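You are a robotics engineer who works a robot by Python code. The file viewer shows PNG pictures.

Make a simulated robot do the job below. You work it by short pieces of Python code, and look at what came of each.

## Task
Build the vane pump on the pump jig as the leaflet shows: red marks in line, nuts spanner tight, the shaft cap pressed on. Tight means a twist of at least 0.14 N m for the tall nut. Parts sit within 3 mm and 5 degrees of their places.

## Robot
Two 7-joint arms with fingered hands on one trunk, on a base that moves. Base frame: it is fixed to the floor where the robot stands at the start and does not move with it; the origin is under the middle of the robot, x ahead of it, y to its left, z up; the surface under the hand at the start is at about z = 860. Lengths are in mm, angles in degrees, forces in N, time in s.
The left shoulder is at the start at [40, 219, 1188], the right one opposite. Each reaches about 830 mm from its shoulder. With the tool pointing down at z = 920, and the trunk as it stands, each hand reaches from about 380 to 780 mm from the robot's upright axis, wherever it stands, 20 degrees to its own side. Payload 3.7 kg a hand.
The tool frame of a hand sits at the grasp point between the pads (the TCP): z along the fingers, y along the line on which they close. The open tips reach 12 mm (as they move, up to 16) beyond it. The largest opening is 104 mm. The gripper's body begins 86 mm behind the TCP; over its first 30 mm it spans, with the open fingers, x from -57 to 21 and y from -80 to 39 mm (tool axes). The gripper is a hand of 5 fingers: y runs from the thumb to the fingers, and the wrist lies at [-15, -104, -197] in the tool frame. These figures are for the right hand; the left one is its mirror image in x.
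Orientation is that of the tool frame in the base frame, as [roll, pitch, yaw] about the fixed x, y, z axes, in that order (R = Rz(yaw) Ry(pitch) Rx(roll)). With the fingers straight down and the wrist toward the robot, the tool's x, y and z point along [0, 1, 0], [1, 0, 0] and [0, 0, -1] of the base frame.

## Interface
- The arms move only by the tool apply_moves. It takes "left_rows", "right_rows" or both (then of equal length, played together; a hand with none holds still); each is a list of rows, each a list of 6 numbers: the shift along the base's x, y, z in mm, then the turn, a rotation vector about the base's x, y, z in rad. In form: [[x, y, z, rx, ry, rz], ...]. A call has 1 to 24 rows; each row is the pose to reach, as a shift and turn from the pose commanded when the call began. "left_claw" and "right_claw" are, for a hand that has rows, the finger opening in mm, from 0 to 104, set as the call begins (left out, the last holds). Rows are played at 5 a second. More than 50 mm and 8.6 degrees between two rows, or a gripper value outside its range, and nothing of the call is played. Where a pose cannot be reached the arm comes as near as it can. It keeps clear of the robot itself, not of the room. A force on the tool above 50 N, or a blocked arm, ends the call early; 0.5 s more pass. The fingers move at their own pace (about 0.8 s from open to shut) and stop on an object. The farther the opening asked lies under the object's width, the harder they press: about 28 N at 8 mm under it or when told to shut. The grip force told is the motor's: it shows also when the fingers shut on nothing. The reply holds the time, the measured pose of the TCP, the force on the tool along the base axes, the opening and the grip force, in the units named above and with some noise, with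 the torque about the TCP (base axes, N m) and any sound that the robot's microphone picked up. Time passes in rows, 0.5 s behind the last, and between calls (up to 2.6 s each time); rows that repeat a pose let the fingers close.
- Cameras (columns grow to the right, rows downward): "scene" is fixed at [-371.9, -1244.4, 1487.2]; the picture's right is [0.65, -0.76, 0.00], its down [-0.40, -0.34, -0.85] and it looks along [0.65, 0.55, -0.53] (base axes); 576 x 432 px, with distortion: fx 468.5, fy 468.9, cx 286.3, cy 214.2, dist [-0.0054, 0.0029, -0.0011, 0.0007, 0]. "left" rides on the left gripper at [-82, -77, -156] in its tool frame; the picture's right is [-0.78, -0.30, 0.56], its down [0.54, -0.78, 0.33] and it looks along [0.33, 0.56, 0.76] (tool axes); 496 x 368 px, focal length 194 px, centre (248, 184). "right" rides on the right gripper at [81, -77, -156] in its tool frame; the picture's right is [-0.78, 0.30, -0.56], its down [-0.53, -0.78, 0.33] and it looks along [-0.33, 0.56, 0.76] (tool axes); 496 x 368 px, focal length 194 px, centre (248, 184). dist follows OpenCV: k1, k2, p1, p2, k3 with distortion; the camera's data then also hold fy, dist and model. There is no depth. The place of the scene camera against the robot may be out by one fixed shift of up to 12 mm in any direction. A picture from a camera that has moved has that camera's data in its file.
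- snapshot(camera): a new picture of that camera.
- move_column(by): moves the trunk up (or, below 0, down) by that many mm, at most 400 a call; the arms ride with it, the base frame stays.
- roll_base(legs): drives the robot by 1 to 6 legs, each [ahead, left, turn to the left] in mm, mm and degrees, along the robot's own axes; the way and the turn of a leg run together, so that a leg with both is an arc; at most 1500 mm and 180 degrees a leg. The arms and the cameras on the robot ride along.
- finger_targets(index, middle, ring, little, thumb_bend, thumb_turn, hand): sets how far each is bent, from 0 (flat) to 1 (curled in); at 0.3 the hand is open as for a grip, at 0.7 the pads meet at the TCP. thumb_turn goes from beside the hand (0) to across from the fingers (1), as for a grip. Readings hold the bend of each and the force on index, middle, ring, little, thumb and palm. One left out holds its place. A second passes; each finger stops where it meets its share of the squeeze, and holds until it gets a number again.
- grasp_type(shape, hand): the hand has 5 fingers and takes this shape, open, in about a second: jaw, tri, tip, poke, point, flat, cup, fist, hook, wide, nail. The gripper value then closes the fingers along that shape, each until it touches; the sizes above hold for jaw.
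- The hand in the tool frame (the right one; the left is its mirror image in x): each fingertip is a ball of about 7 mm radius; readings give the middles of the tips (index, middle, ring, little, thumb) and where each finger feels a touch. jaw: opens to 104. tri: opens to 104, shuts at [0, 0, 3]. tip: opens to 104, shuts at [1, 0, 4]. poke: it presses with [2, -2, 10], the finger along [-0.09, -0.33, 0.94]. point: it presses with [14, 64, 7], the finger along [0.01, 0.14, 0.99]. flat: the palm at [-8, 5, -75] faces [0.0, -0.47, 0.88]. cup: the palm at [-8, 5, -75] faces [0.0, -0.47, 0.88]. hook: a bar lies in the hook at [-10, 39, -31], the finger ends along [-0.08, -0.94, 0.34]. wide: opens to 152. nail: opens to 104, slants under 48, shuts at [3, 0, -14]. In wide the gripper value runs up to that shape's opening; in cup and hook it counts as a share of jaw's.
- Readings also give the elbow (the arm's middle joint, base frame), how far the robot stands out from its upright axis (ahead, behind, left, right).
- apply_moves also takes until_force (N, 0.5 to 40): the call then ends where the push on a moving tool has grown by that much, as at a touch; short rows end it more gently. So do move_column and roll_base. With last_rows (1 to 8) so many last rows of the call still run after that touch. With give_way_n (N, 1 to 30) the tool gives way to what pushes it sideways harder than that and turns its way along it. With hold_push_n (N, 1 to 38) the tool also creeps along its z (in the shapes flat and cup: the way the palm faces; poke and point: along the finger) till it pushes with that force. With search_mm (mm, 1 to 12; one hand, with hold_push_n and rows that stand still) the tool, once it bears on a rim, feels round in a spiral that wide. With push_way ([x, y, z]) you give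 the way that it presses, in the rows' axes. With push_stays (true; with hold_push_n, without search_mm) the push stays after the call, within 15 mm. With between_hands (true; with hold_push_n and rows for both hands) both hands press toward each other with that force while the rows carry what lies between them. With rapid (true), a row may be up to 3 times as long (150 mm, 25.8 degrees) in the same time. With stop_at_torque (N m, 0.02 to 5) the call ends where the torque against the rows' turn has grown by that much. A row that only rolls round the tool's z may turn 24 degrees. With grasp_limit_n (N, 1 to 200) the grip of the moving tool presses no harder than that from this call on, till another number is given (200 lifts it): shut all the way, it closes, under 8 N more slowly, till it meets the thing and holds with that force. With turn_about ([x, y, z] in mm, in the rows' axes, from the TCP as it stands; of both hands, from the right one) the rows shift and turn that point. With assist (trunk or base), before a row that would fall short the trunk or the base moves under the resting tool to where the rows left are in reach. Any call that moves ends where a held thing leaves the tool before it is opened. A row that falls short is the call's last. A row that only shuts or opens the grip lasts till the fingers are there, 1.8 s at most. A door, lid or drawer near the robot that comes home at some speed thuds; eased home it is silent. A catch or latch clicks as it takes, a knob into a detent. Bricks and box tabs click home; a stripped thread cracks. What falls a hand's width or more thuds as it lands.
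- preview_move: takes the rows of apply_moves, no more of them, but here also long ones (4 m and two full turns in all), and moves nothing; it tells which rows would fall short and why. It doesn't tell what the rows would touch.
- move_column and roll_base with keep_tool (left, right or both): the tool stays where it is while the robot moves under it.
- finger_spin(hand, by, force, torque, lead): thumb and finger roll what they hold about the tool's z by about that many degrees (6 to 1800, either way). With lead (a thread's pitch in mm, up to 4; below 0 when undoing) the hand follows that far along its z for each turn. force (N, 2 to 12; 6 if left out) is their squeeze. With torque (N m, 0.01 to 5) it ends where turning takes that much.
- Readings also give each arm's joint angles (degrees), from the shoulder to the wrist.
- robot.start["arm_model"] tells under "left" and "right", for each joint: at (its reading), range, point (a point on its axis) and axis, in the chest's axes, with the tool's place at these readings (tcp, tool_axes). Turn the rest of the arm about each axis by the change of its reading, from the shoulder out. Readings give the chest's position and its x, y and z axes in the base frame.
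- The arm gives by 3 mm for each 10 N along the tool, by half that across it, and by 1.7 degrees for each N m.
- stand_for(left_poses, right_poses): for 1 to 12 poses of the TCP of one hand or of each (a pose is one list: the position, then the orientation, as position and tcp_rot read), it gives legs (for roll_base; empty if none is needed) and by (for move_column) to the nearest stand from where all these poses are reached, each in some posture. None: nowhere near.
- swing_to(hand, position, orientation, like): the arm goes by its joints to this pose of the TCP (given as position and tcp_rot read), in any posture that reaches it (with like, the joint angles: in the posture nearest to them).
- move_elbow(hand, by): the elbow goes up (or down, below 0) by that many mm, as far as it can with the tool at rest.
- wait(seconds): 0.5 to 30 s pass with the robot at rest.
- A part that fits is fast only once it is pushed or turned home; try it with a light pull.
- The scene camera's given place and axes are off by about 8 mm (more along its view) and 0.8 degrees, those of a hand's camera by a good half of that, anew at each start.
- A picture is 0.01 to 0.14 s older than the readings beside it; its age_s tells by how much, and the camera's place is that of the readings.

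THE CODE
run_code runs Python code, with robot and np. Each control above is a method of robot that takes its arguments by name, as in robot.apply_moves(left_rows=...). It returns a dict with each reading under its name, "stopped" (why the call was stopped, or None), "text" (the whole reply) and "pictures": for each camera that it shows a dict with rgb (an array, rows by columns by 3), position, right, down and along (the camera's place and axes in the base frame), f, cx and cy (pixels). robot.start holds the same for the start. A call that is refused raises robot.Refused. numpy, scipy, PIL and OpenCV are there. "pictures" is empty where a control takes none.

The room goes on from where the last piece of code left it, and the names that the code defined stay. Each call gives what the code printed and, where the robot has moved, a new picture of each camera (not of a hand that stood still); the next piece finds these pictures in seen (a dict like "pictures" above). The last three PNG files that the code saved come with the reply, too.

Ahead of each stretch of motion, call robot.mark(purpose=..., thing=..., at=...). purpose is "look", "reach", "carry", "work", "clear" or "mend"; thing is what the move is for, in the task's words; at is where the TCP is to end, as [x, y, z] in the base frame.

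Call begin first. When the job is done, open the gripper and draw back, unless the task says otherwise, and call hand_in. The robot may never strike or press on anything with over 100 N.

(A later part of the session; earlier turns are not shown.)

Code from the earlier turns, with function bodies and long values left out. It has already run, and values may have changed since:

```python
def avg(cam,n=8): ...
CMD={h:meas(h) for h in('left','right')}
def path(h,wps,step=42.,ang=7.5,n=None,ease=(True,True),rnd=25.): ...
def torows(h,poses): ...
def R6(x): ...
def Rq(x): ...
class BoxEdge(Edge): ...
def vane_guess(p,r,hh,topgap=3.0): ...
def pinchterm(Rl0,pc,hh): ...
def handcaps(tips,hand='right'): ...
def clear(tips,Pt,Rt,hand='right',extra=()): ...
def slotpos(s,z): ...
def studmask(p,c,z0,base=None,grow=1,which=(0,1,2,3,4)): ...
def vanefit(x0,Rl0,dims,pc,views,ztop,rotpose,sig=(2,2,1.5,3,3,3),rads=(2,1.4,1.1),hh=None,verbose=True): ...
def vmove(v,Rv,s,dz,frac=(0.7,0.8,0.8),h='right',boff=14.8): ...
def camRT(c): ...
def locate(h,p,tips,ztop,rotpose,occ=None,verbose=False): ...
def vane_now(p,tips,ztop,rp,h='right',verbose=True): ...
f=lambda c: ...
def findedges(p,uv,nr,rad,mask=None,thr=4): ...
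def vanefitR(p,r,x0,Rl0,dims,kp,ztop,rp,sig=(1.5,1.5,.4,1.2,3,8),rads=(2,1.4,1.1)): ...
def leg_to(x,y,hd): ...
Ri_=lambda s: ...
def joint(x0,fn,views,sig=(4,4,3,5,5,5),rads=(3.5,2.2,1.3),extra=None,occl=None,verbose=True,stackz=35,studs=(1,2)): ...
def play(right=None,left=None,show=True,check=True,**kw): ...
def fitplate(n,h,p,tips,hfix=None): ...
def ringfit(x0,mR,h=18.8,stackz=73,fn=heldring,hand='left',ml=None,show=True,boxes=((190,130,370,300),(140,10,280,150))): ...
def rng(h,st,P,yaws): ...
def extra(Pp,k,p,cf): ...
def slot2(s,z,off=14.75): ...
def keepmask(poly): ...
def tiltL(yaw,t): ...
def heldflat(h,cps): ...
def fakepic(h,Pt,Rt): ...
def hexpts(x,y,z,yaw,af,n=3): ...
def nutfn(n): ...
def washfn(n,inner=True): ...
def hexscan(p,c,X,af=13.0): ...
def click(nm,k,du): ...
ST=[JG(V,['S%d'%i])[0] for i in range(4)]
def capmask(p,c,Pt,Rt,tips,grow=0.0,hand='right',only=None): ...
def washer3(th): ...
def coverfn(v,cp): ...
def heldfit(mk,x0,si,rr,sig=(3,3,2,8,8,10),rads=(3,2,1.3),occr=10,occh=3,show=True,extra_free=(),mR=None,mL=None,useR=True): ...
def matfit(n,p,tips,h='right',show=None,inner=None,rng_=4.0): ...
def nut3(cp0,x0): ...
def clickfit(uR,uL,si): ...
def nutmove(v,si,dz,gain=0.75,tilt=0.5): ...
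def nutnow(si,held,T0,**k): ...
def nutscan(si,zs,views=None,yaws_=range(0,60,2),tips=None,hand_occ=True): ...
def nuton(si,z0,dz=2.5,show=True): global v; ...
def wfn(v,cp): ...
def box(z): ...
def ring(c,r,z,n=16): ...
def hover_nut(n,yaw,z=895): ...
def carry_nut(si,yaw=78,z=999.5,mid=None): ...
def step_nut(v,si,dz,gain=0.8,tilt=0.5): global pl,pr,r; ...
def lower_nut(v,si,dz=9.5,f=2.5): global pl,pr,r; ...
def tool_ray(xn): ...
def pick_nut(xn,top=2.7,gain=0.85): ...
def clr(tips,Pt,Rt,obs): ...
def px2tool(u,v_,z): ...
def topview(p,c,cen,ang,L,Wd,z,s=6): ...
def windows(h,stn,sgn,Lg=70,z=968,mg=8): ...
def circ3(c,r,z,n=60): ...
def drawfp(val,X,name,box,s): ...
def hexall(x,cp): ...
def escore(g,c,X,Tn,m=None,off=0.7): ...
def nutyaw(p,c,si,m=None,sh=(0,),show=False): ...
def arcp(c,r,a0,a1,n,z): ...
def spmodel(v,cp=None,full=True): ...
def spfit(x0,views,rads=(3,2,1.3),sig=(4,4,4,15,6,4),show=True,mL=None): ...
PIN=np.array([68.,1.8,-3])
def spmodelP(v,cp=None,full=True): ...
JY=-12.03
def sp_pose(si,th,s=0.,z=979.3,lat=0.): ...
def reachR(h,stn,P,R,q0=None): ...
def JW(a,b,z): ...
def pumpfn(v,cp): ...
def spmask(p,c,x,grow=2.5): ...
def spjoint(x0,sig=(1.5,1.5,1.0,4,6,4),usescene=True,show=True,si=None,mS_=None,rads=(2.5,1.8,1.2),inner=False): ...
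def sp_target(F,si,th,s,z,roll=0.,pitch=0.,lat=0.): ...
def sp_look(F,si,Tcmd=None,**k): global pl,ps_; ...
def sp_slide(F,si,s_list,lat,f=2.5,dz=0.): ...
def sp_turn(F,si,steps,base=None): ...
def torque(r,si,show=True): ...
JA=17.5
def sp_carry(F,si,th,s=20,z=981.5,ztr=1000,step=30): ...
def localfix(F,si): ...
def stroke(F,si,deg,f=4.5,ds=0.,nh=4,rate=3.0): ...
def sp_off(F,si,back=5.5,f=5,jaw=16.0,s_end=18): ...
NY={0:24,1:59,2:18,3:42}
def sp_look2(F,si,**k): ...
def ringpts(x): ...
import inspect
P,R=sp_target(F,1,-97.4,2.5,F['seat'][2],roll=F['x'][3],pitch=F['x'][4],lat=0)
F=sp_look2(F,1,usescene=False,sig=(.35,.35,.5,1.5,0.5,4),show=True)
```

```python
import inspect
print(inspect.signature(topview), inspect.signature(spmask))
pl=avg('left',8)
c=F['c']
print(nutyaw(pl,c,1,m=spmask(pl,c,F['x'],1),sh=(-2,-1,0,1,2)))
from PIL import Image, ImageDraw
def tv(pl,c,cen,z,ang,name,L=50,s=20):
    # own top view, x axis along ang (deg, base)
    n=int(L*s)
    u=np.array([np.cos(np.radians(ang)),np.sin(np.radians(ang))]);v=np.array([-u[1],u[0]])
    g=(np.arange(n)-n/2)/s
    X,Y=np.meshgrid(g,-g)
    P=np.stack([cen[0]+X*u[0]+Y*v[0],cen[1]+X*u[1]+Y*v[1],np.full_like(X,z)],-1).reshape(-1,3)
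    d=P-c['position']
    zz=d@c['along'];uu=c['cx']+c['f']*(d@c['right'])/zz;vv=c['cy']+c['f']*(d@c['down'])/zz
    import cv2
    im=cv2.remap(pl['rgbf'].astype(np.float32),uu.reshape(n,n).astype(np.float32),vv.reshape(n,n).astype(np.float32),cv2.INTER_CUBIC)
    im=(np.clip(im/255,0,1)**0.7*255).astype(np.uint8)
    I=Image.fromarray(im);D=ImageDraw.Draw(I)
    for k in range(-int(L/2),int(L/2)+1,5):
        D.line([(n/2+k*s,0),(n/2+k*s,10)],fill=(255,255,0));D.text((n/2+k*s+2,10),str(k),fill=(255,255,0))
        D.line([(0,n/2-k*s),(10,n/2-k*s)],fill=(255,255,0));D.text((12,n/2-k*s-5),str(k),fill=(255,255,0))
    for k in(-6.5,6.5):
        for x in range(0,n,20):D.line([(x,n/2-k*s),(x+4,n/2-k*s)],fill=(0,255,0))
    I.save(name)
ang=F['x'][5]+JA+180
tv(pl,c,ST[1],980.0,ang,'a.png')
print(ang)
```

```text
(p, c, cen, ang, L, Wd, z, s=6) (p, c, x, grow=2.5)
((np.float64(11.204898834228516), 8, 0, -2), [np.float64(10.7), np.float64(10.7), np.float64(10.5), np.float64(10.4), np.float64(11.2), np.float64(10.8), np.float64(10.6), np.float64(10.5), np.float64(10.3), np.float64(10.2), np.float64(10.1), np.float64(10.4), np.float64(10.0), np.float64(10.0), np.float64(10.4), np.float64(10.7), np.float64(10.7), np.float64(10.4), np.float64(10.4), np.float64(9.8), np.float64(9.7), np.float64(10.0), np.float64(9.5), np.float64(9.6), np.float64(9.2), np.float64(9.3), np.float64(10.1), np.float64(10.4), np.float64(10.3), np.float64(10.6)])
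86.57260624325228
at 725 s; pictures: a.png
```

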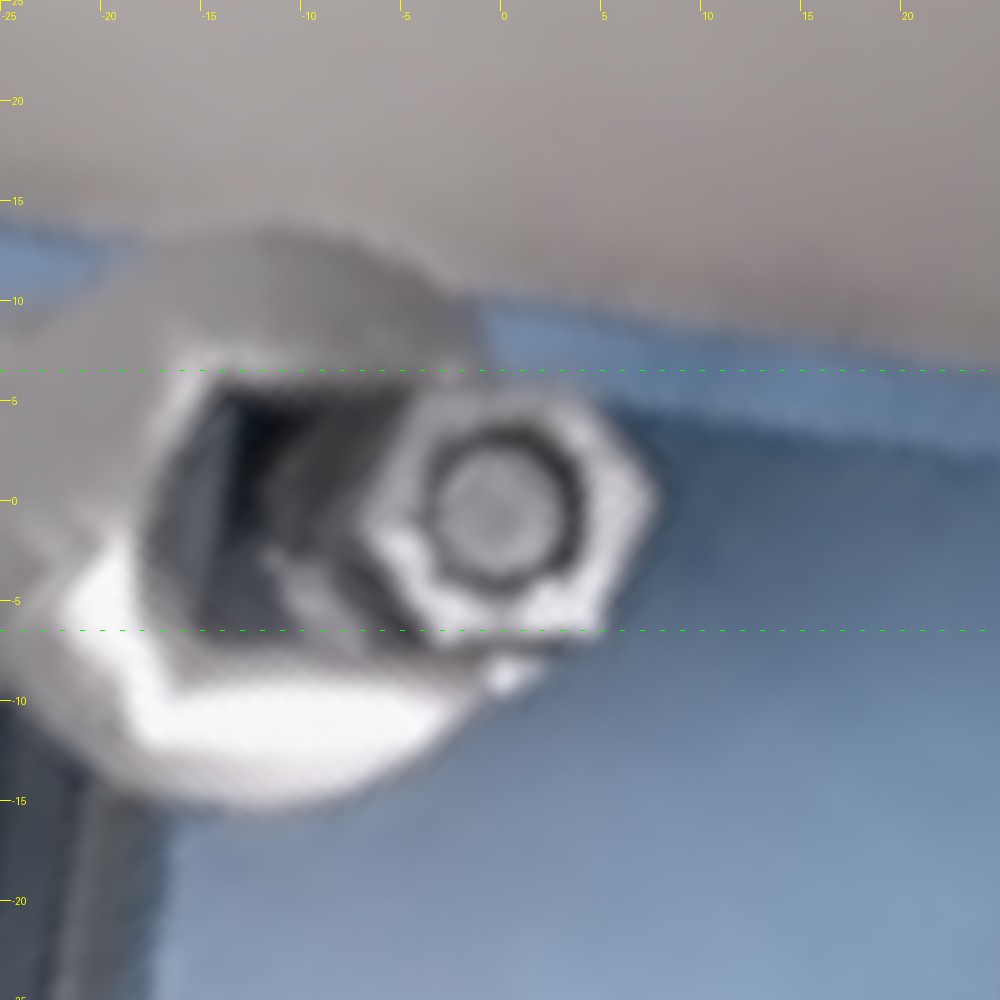

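```python
ps=[sp_target(F,1,th,s,F['seat'][2],roll=F['x'][3],pitch=F['x'][4],lat=l) for th,s,l in [(-97.5,10,.5),(-96,10,.3),(-95.3,9.3,.2),(-95.3,8,0),(-95.3,6,0),(-95.3,4,0),(-95.3,2.5,0),(-95.3,2.3,0)]]
print([np.round(p[0]-CMD['left'][0],1) for p in ps])
robot.mark(purpose='reach',thing='tall nut (with the spanner)',at=[float(x) for x in ps[-1][0]])
r=play(left=ps,check=False,until_force=4)
F=sp_look2(F,1,usescene=False,sig=(.35,.35,.5,1.5,0.5,4),show=False)
pl=avg('left',8);tv(pl,F['c'],ST[1],980.0,F['x'][5]+JA+180,'a.png')
```

```text
[array([ 1.7, -0.5,  0. ]), array([ 3.5, -1. ,  0. ]), array([ 4.3, -0.5,  0. ]), array([4.1, 0.8, 0. ]), array([4.1, 2.8, 0. ]), array([4.1, 4.8, 0. ]), array([4.1, 6.3, 0. ]), array([4.1, 6.5, 0. ])]
t 727.1 stopped: stopped in row 8 (left hand): the force on the tool changed by as much as was asked; the commanded pose now lies on the row's line, as far along as the tool got
  left [149.1, -783.9, 964.8] [-165.6, 13.2, -99.2] F [0.7, -0.9, 0.3] T [-0.02, 0.01, -0.05] w 5.3 g 7.9 ff [10.1, 0.1, 0.1, 0.0, 8.4, 0.1]
  >> left joints allow a turn about the tool's z of: [90.0, -150.0] | stopped in row 8 (left hand): the force on the tool changed by as much as was asked; the commanded pose now lies on the row's line, as far along as the tool got
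spp [ 147.05 -785.51  972.65    0.71    2.4  -107.26] +- [0.18 0.17 0.45 1.21 0.46 0.21]
wrms 0.872 55
vw0 [ 0.17 -0.06 -0.04 -0.8  -0.69  1.55] pinch in tool [-1.37 -1.03 -8.95] seat in tool [-68.31  -6.17   2.37]
s 6.24 lat -0.12 ztop 978.47 theta -95.2 roll 0.7 pitch 2.4
[-3.1, 8.2, -13.0] [-2.1, -13.1, -14.8] [[-2.2, 4.5, -10.0], None, None, None, [-2.3, -8.7, -6.9]]
bore offset [ 0.3 -0.1] px [324.36 179.29]
s 6.14 lat -0.42 ztop 978.47 theta -95.2
at 727 s; pictures: scene, left, a.png
```

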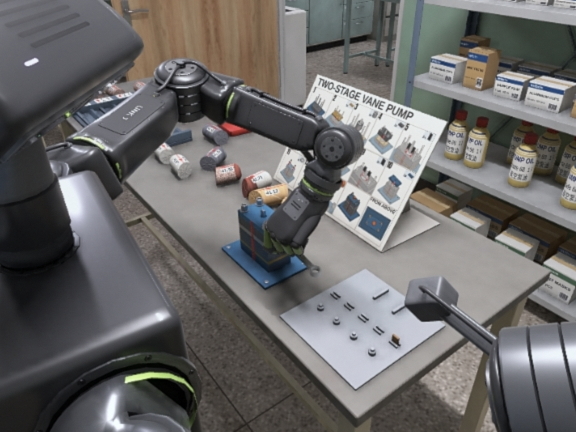

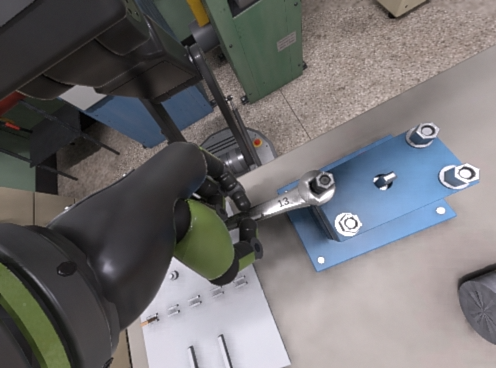

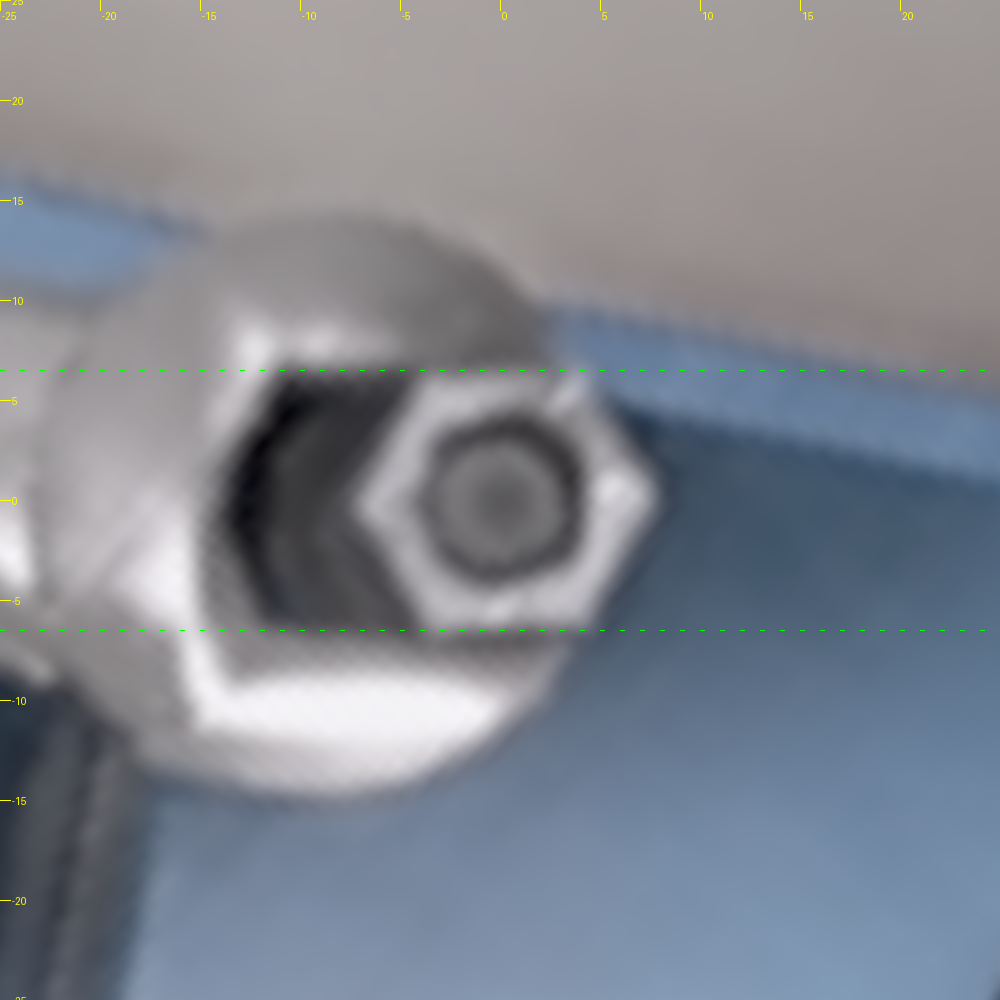

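```python
ps=[sp_target(F,1,th,s,F['seat'][2],roll=F['x'][3],pitch=F['x'][4],lat=l) for th,s,l in [(-95.5,5,-.2),(-95.8,3.5,0),(-96,2,0),(-96,1,0),(-96,1,0)]]
print([np.round(p[0]-CMD['left'][0],1) for p in ps])
robot.mark(purpose='reach',thing='tall nut (with the spanner)',at=[float(x) for x in ps[-1][0]])
r=play(left=ps,check=False,until_force=5)
F=sp_look2(F,1,usescene=False,sig=(.35,.35,.5,1.5,0.5,4),show=False)
pl=avg('left',8);tv(pl,F['c'],ST[1],980.0,F['x'][5]+JA+180,'a.png')
```

```text
[array([-0.1,  1.2,  0. ]), array([-0.3,  2.8,  0. ]), array([-0.5,  4.4,  0. ]), array([-0.5,  5.4,  0. ]), array([-0.5,  5.4,  0. ])]
t 728.6 stopped: stopped in row 5 (left hand): the force on the tool changed by as much as was asked; the commanded pose now lies on the row's line, as far along as the tool got
  left [148.7, -783.8, 963.5] [-165.8, 13.2, -100.0] F [0.1, -3.6, -0.6] T [0.06, 0.03, -0.02] w 5.4 g 8.2 ff [9.5, 0.0, 0.0, 0.1, 8.2, 0.1]
  >> left joints allow a turn about the tool's z of: [90.0, -150.0] | stopped in row 5 (left hand): the force on the tool changed by as much as was asked; the commanded pose now lies on the row's line, as far along as the tool got
spp [ 146.16 -783.37  971.7     4.26    1.74 -107.56] +- [0.18 0.17 0.46 1.1  0.46 0.2 ]
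wrms 0.804 56
vw0 [ 0.15 -0.03 -0.05 -0.24 -0.02  1.71] pinch in tool [-1.66 -1.23 -8.74] seat in tool [-68.53  -5.54   3.35]
s 4.07 lat -0.84 ztop 976.62 theta -95.5 roll 4.3 pitch 1.7
[-3.1, 8.2, -13.0] [-2.1, -13.1, -14.8] [[-2.3, 5.0, -10.5], None, None, None, [-2.8, -8.0, -6.3]]
bore offset [ 0.2 -0.2] px [322.96 180.64]
s 3.87 lat -1.04 ztop 976.62 theta -95.5
at 729 s; pictures: scene, a.png
```

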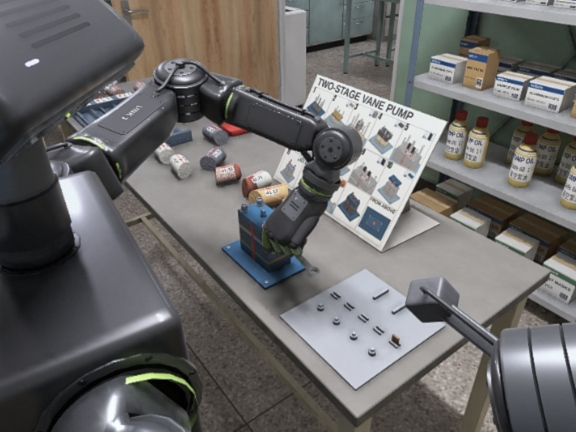

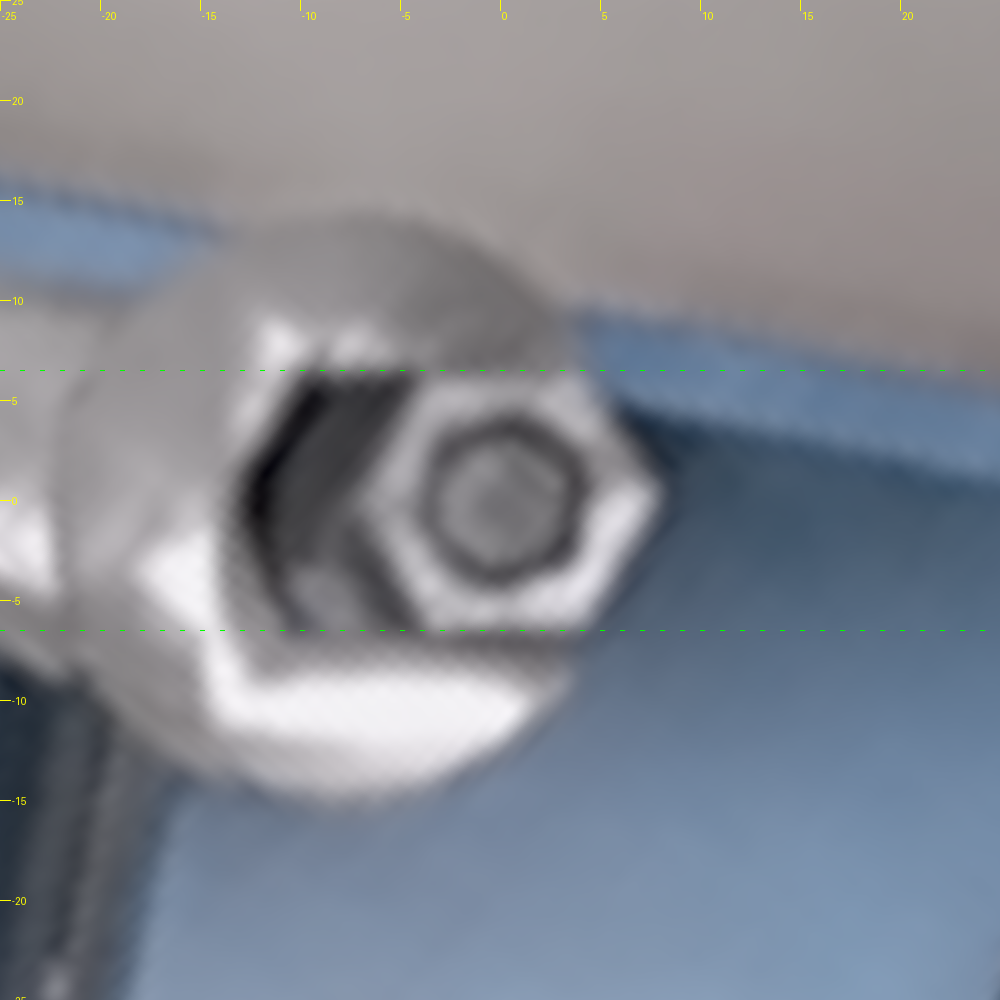

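```python
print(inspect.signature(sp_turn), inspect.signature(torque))
import dis
dis.dis(stroke)
```

```text
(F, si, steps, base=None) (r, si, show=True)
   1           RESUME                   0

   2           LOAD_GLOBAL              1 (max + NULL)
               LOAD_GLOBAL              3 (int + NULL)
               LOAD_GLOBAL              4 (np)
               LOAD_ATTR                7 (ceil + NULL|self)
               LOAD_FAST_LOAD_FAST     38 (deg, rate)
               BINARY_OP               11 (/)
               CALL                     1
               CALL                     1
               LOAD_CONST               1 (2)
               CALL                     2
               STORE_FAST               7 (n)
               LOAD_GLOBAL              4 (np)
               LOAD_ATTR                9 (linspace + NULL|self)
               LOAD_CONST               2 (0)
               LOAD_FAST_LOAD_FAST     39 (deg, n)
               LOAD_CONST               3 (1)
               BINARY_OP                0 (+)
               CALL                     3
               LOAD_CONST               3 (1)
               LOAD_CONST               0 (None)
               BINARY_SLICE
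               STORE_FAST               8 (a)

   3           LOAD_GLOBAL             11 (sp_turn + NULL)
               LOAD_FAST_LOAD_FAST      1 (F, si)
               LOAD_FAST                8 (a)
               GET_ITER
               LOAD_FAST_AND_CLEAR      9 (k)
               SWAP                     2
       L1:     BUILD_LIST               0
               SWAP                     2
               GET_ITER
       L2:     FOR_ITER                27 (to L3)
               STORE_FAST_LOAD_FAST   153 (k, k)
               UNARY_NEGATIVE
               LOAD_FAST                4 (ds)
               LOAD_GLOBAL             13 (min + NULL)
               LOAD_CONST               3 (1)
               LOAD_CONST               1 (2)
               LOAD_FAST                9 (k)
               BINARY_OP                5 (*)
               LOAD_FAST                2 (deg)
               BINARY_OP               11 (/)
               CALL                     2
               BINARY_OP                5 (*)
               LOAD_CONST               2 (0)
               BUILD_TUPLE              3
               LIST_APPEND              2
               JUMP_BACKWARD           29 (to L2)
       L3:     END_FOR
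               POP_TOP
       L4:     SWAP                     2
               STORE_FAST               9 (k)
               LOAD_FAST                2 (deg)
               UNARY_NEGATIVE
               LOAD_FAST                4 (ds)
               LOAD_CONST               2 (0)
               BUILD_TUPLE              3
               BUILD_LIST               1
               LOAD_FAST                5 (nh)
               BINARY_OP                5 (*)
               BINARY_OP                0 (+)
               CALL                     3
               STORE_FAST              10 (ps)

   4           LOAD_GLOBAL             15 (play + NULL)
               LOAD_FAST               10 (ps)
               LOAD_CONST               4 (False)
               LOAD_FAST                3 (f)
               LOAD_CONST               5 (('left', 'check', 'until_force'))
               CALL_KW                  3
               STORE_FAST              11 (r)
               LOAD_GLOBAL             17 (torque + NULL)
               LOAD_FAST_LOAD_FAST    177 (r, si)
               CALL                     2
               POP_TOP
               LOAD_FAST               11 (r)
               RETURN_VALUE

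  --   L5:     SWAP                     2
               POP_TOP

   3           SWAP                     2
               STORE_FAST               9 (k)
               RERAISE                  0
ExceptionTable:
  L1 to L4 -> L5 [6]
at 729 s; pictures: none, as the robot has not moved
```

```python
ps=sp_turn(F,1,[(-24,1,0)])
robot.mark(purpose='work',thing='tall nut (with the spanner)',at=[float(x) for x in ps[-1][0]])
r=stroke(F,1,24,f=6.5,ds=0.7,nh=6)
F=sp_look2(F,1,usescene=False,sig=(.35,.35,.5,1.5,0.5,4),show=False)
pl=avg('left',8);tv(pl,F['c'],ST[1],980.0,F['x'][5]+JA+180,'a.png')
```

```text
t 731.5 stopped: None
  left [122.9, -771.4, 963.5] [-165.8, 13.4, -123.9] F [1.6, -2.9, -0.3] T [-0.03, -0.04, -0.05] w 5.4 g 8.5 ff [9.1, 0.0, 0.0, 0.1, 8.5, 0.0]
  >> left joints allow a turn about the tool's z of: [90.0, -140.0]
F [ 1.01 -3.26 -0.38] radial 2.02 tang 2.75  M from force 0.197  Tz -0.050  sum 0.147 fingers 9.1 8.5
spp [ 119.57 -771.33  971.73    2.71    1.89 -131.27] +- [0.16 0.16 0.45 1.18 0.46 0.19]
wrms 0.847 61
vw0 [ 0.08  0.04 -0.08 -0.77 -0.93  0.3 ] pinch in tool [-1.14 -1.62 -9.32] seat in tool [-68.07  -5.55   2.52]
s 5.70 lat -0.38 ztop 976.88 theta -119.2 roll 2.7 pitch 1.9
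[-3.1, 8.2, -13.0] [-2.1, -12.9, -14.3] [[-1.4, 4.0, -9.8], None, None, None, [-3.7, -9.1, -7.1]]
bore offset [ 0.1 -0.2] px [323.38 178.91]
s 5.55 lat -0.56 ztop 976.88 theta -119.2
at 732 s; pictures: scene, left, a.png
```

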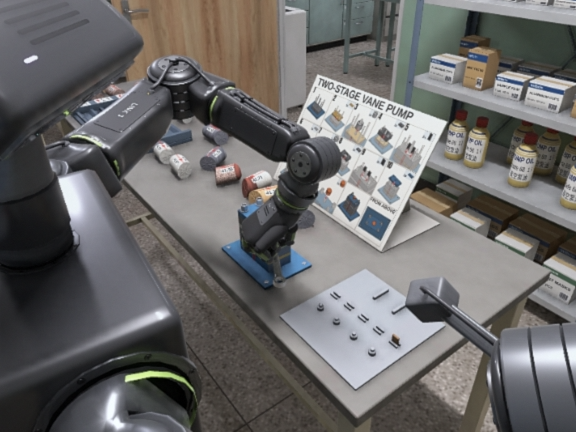

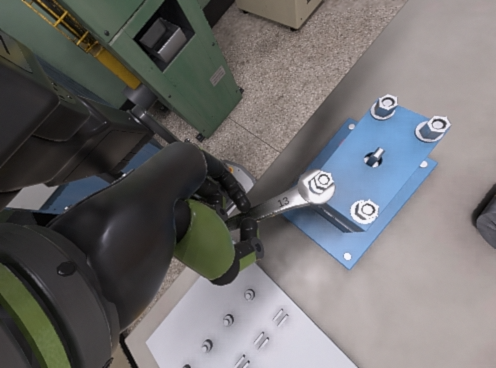

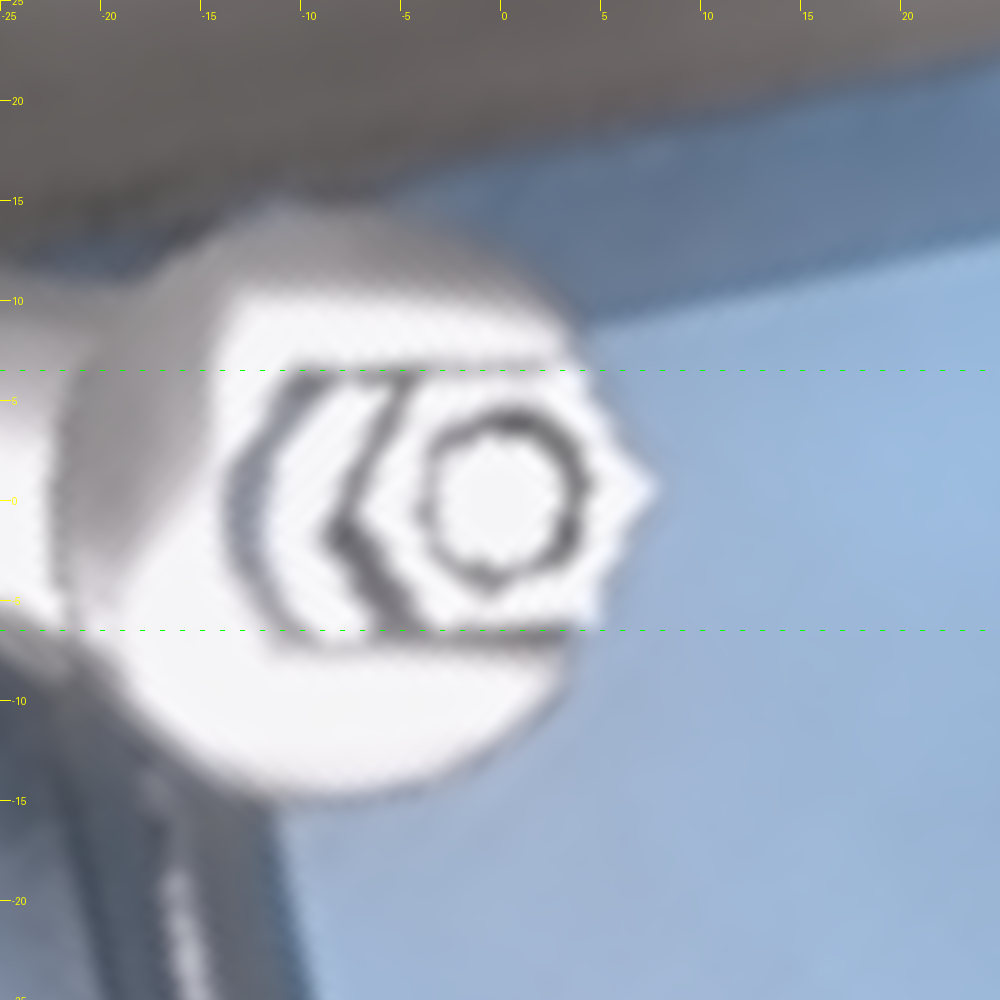

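```python
ps=sp_turn(F,1,[(-15,0,0)])
robot.mark(purpose='work',thing='tall nut (with the spanner)',at=[float(x) for x in ps[-1][0]])
r=stroke(F,1,15,f=6.5,ds=-0.5,nh=6)
F=sp_look2(F,1,usescene=False,sig=(.35,.35,.5,1.5,0.5,4),show=False)
pl=avg('left',8);tv(pl,F['c'],ST[1],980.0,F['x'][5]+JA+180,'a.png')
```

```text
t 733.9 stopped: None
  left [109.0, -756.5, 962.3] [-165.8, 13.2, -139.0] F [-2.2, -5.4, -1.2] T [0.04, -0.05, -0.03] w 5.3 g 7.9 ff [8.4, 0.0, 0.0, 0.0, 9.2, 0.1]
  >> left joints allow a turn about the tool's z of: [70.0, -150.0]
F [-1.65 -5.2  -0.87] radial 4.45 tang 3.16  M from force 0.224  Tz -0.030  sum 0.194 fingers 8.4 9.2
spp [ 106.06 -757.25  971.65    0.78    2.14 -146.44] +- [0.15 0.16 0.45 1.18 0.45 0.19]
wrms 0.765 58
vw0 [ 0.14  0.02 -0.09 -0.26 -1.04  1.04] pinch in tool [-0.77 -2.04 -9.23] seat in tool [-67.73  -6.4    2.31]
s 5.77 lat -0.38 ztop 977.16 theta -134.4 roll 0.8 pitch 2.1
[-3.1, 8.2, -13.0] [-2.1, -12.9, -14.3] [[-1.3, 5.0, -9.9], None, None, None, [-4.0, -9.5, -7.1]]
bore offset [-0.1 -0.2] px [323.33 179.86]
s 5.55 lat -0.43 ztop 977.16 theta -134.4
at 734 s; pictures: scene, left, a.png
```

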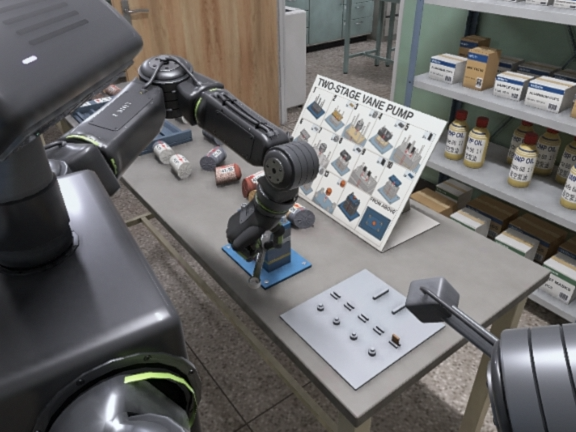

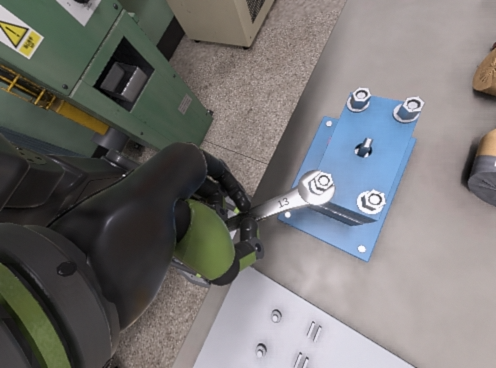

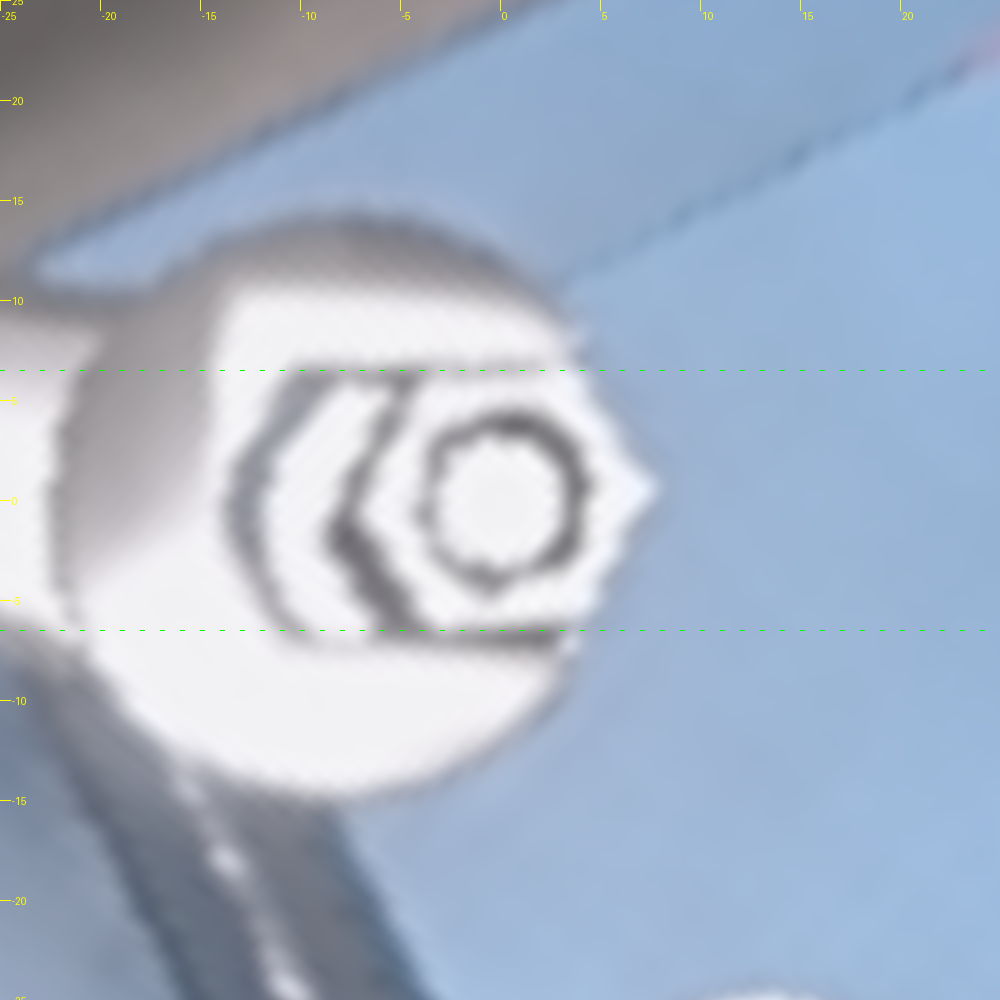

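```python
ps=sp_turn(F,1,[(-6,1,0)])
robot.mark(purpose='work',thing='tall nut (with the spanner)',at=[float(x) for x in ps[-1][0]])
r=stroke(F,1,6,f=6.5,ds=1.0,nh=6)
F=sp_look2(F,1,usescene=False,sig=(.35,.35,.5,1.5,0.5,4),show=False)
pl=avg('left',8);tv(pl,F['c'],ST[1],980.0,F['x'][5]+JA+180,'a.png')
```

```text
t 735.7 stopped: None
  left [104.5, -751.6, 964.0] [-166.0, 13.2, -144.9] F [0.4, -4.2, -0.9] T [0.03, -0.01, -0.05] w 5.1 g 7.8 ff [8.6, 0.0, 0.1, 0.0, 9.4, 0.0]
  >> left joints allow a turn about the tool's z of: [60.0, -160.0]
F [ 0.83 -3.99 -0.82] radial 1.39 tang 3.83  M from force 0.275  Tz -0.050  sum 0.225 fingers 8.6 9.4
spp [ 102.   -750.99  972.15   -2.08    2.4  -152.7 ] +- [0.15 0.16 0.44 1.24 0.45 0.18]
wrms 0.669 62
vw0 [ 0.09  0.03 -0.14  0.06 -1.69  2.04] pinch in tool [-0.92 -2.02 -9.15] seat in tool [-67.87  -7.1    2.17]
s 5.98 lat 0.37 ztop 978.06 theta -140.7 roll -2.1 pitch 2.4
[-3.1, 8.2, -13.0] [-2.8, -13.1, -14.2] [[-1.3, 4.2, -8.5], None, None, None, [-4.0, -8.8, -6.9]]
bore offset [ 0.1 -0.3] px [323.65 179.99]
s 5.84 lat 0.09 ztop 978.06 theta -140.7
at 736 s; pictures: scene, left, a.png
```

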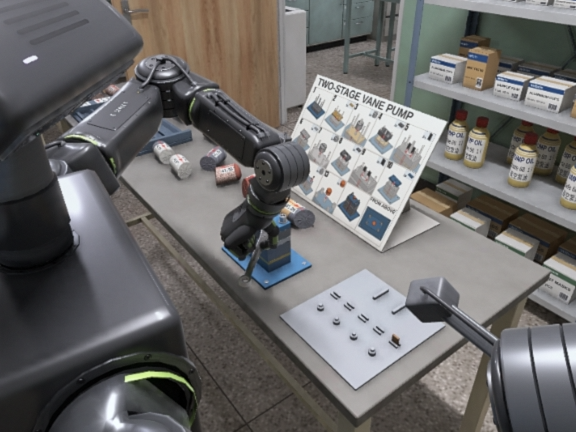

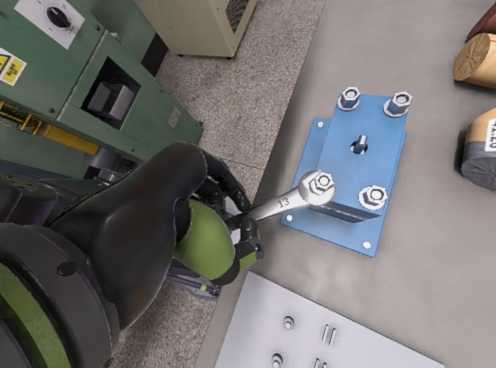

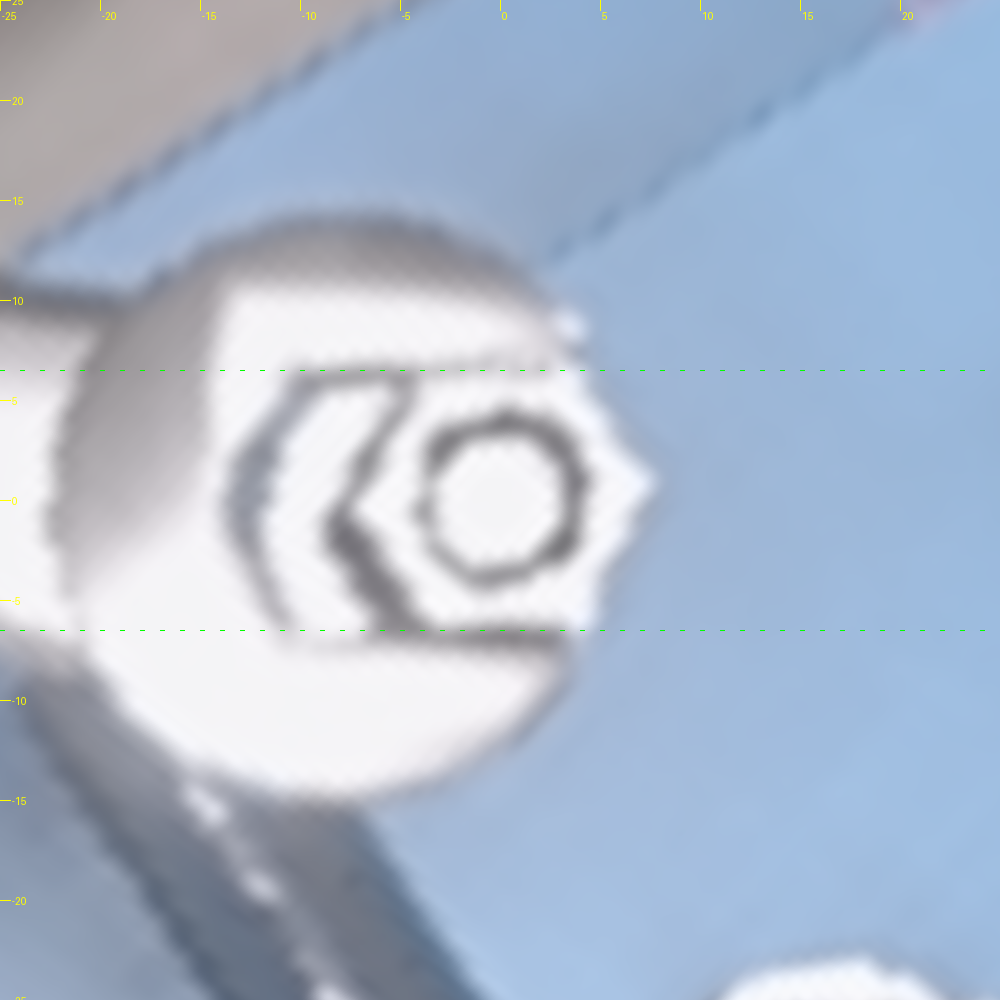

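```python
r=sp_off(F,1,back=5.5,f=6.5)
F=sp_look2(F,1,usescene=False,sig=(.35,.35,.5,1.5,0.5,4),show=False)
pl=avg('left',8);tv(pl,F['c'],ST[1],981.0,JY,'a.png',L=40)
tv(pl,F['c'],ST[0],981.0,JY,'b.png',L=40)
tv(pl,F['c'],ST[3],981.0,JY,'c.png',L=40)
```

```text
t 737.8 stopped: None
  left [99.0, -765.5, 962.4] [-165.9, 12.9, -139.4] F [-0.7, -0.4, -0.4] T [0.01, 0.01, 0.0] w 5.9 g 7.0 ff [8.4, 0.1, 0.0, 0.0, 8.0, 0.0]
  >> left joints allow a turn about the tool's z of: [70.0, -140.0]
spp [  96.8  -764.54  971.71   -1.19    2.18 -146.15] +- [0.16 0.17 0.45 1.2  0.45 0.19]
wrms 0.708 49
vw0 [ 0.09  0.07 -0.1  -0.6  -1.32  0.66] pinch in tool [-1.77 -1.3  -9.37] seat in tool [-68.86  -5.14   1.57]
s 17.20 lat -3.28 ztop 977.33 theta -134.1 roll -1.2 pitch 2.2
[-3.8, 8.1, -13.1] [-2.8, -13.1, -14.2] [[-2.2, 3.2, -10.5], None, None, None, [-4.6, -8.6, -6.9]]
bore offset [ 0.  -0.2] px [337.57 171.03]
s 17.04 lat -3.41 ztop 977.33 theta -134.1
at 738 s; pictures: scene, left, a.png, b.png, c.png
```

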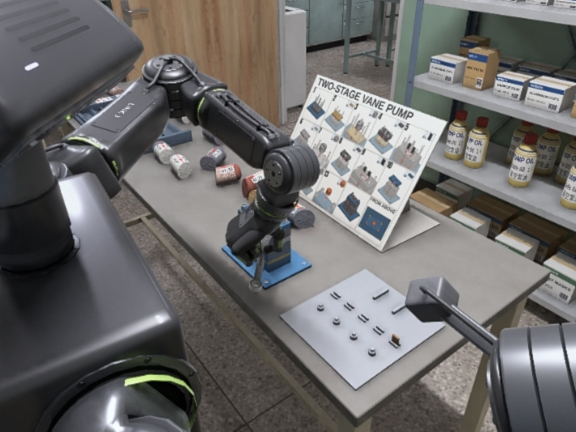

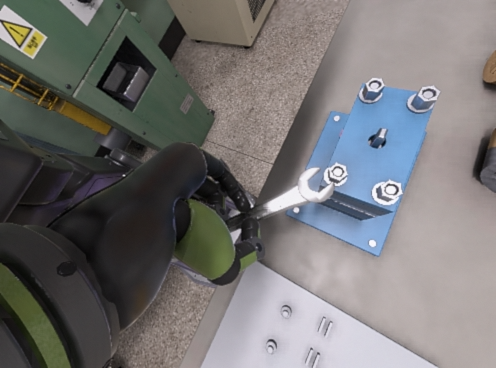

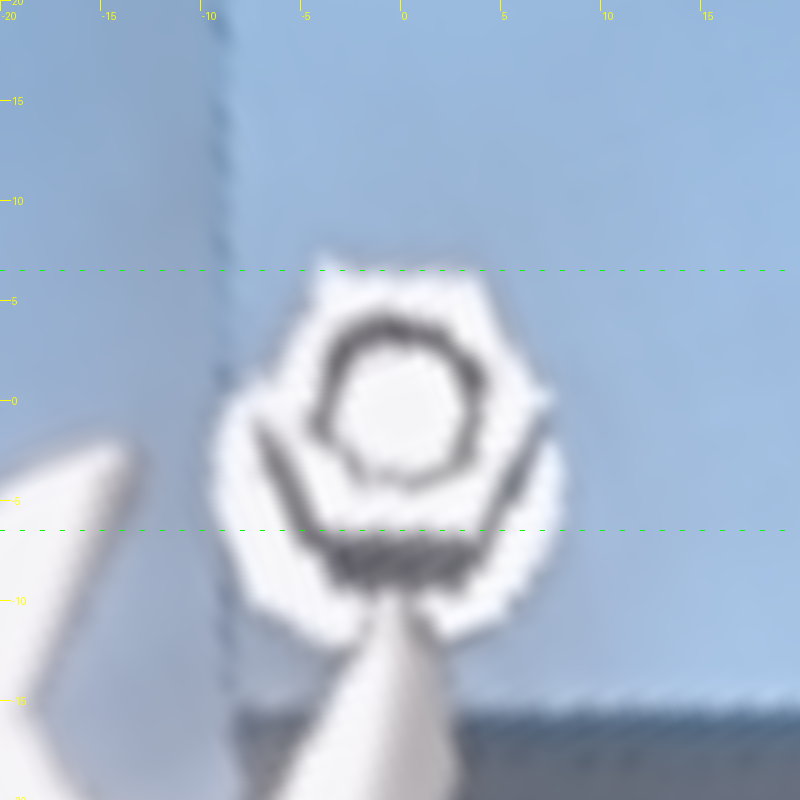

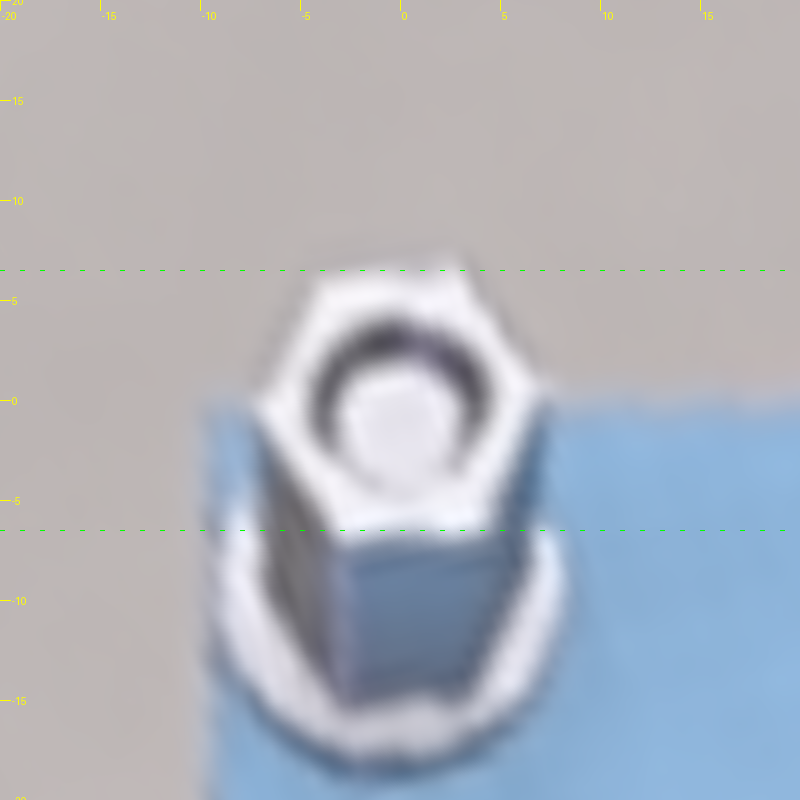

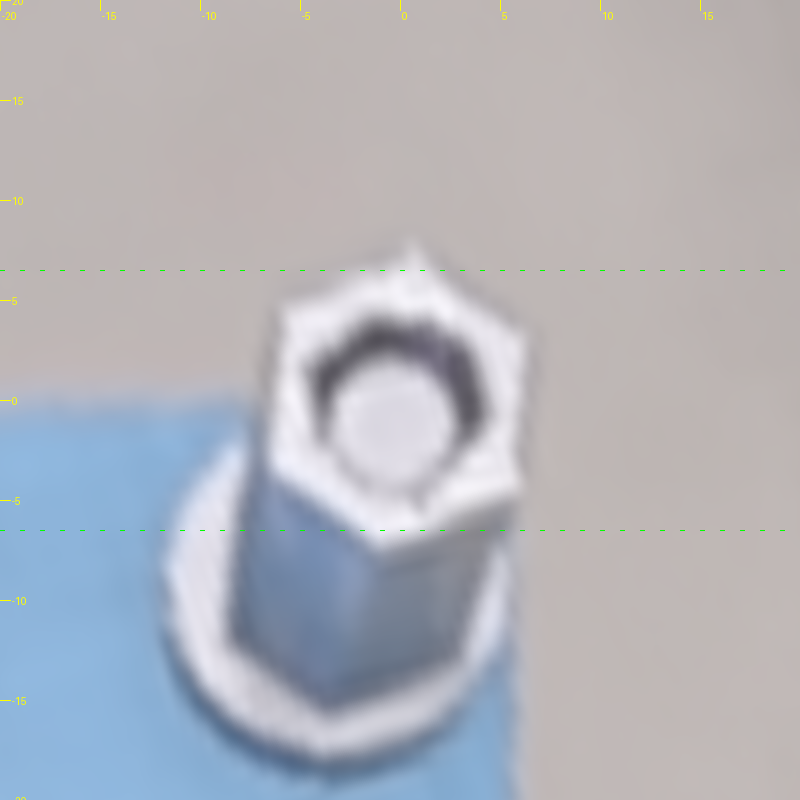

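```python
NY[1]=18;NY[0]=22.8;NY[3]=42.5
ps=sp_carry(F,0,-132.7,s=19,z=979.5,ztr=994)
for P,R in ps: print(np.round(P,1), np.round(P+R@(F['Tc'][1].T@(F['seat']-F['Tc'][0])),1))
from scipy.spatial.transform import Rotation as Rot
print(np.round(Rot.from_matrix(ps[-1][1]).as_euler('xyz',degrees=True),1))
rows=torows('left',ps) if True else None
```

```text
[(-29, -54, 988), (-29, -37, 994), (-28, -12, 994), (-27, 12, 994), (-27, 23, 986), (-27, 23, 979)]
[  97.8 -764.8  973.2] [ 152.2 -725.1  988.4]
[ 101.9 -748.9  979.5] [ 156.2 -708.8  994. ]
[ 108.1 -725.1  980.5] [ 162.3 -684.5  994. ]
[ 114.3 -701.3  981.5] [ 168.3 -660.1  994. ]
[ 117.2 -690.2  974.9] [ 171.1 -648.7  986.9]
[ 117.2 -690.2  967.5] [ 171.1 -648.7  979.5]
[-166.4   10.3 -137.9]
at 738 s; pictures: none, as the robot has not moved
```

```python
ps=sp_carry(F,0,-132.7,s=18.5,z=979.5,ztr=994)
Pe,Re=sp_target(F,0,-150,3,979)
pv=robot.preview_move(left_rows=torows('left',ps+[sp_target(F,0,-132.7,3,979),(Pe,Re)]))
print(pv['text'][:400])
robot.mark(purpose='reach',thing='tall nut (with the spanner)',at=[float(x) for x in ps[-1][0]])
if 'short' not in pv['text'] or 'no row' in pv['text'].lower():
    r=play(left=ps,until_force=6)
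    F=sp_look2(F,0,usescene=False,sig=(.35,.35,.5,1.5,0.5,4),show=True)
    pl=avg('left',8);tv(pl,F['c'],ST[0],980.0,F['x'][5]+JA+180,'c.png',L=60,s=16)
```

```text
[(-29, -54, 988), (-29, -37, 994), (-28, -12, 994), (-27, 12, 994), (-26, 24, 986), (-26, 24, 979)]
every row is in reach
left fingertips at the last pose, as now bent (base frame): [[116.0, -648.0, 980.0], [96.0, -655.0, 1021.0], [81.0, -662.0, 1027.0], [69.0, -668.0, 1030.0], [123.0, -667.0, 985.0]]
t 742.1 stopped: None
  left [121.4, -687.8, 969.4] [-166.0, 10.7, -137.8] F [0.0, 0.1, -0.3] T [-0.01, 0.0, -0.01] w 5.2 g 8.3 ff [8.6, 0.1, 0.0, 0.0, 7.5, 0.1]
  >> left joints allow a turn about the tool's z of: [50.0, -170.0]
spp [ 117.31 -686.76  980.15   -1.45   -0.01 -144.33] +- [0.18 0.18 0.46 1.35 0.47 0.24]
wrms 0.846 32
vw0 [ 0.18  0.02  0.07 -0.63 -1.41 -0.53] pinch in tool [-2.13 -1.2  -9.35] seat in tool [-69.27  -4.56   1.51]
s 16.31 lat -1.61 ztop 983.19 theta -132.3 roll -1.5 pitch -0.0
[-5.0, 9.3, -13.3] [-2.8, -13.1, -14.2] [[-2.6, 3.7, -10.8], None, None, None, [-3.2, -9.0, -6.9]]
bore offset [ 0.  -0.4] px [334.33 171.48]
s 15.99 lat -1.85 ztop 983.19 theta -132.3
at 742 s; pictures: scene, left, a.png, b.png, c.png
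```

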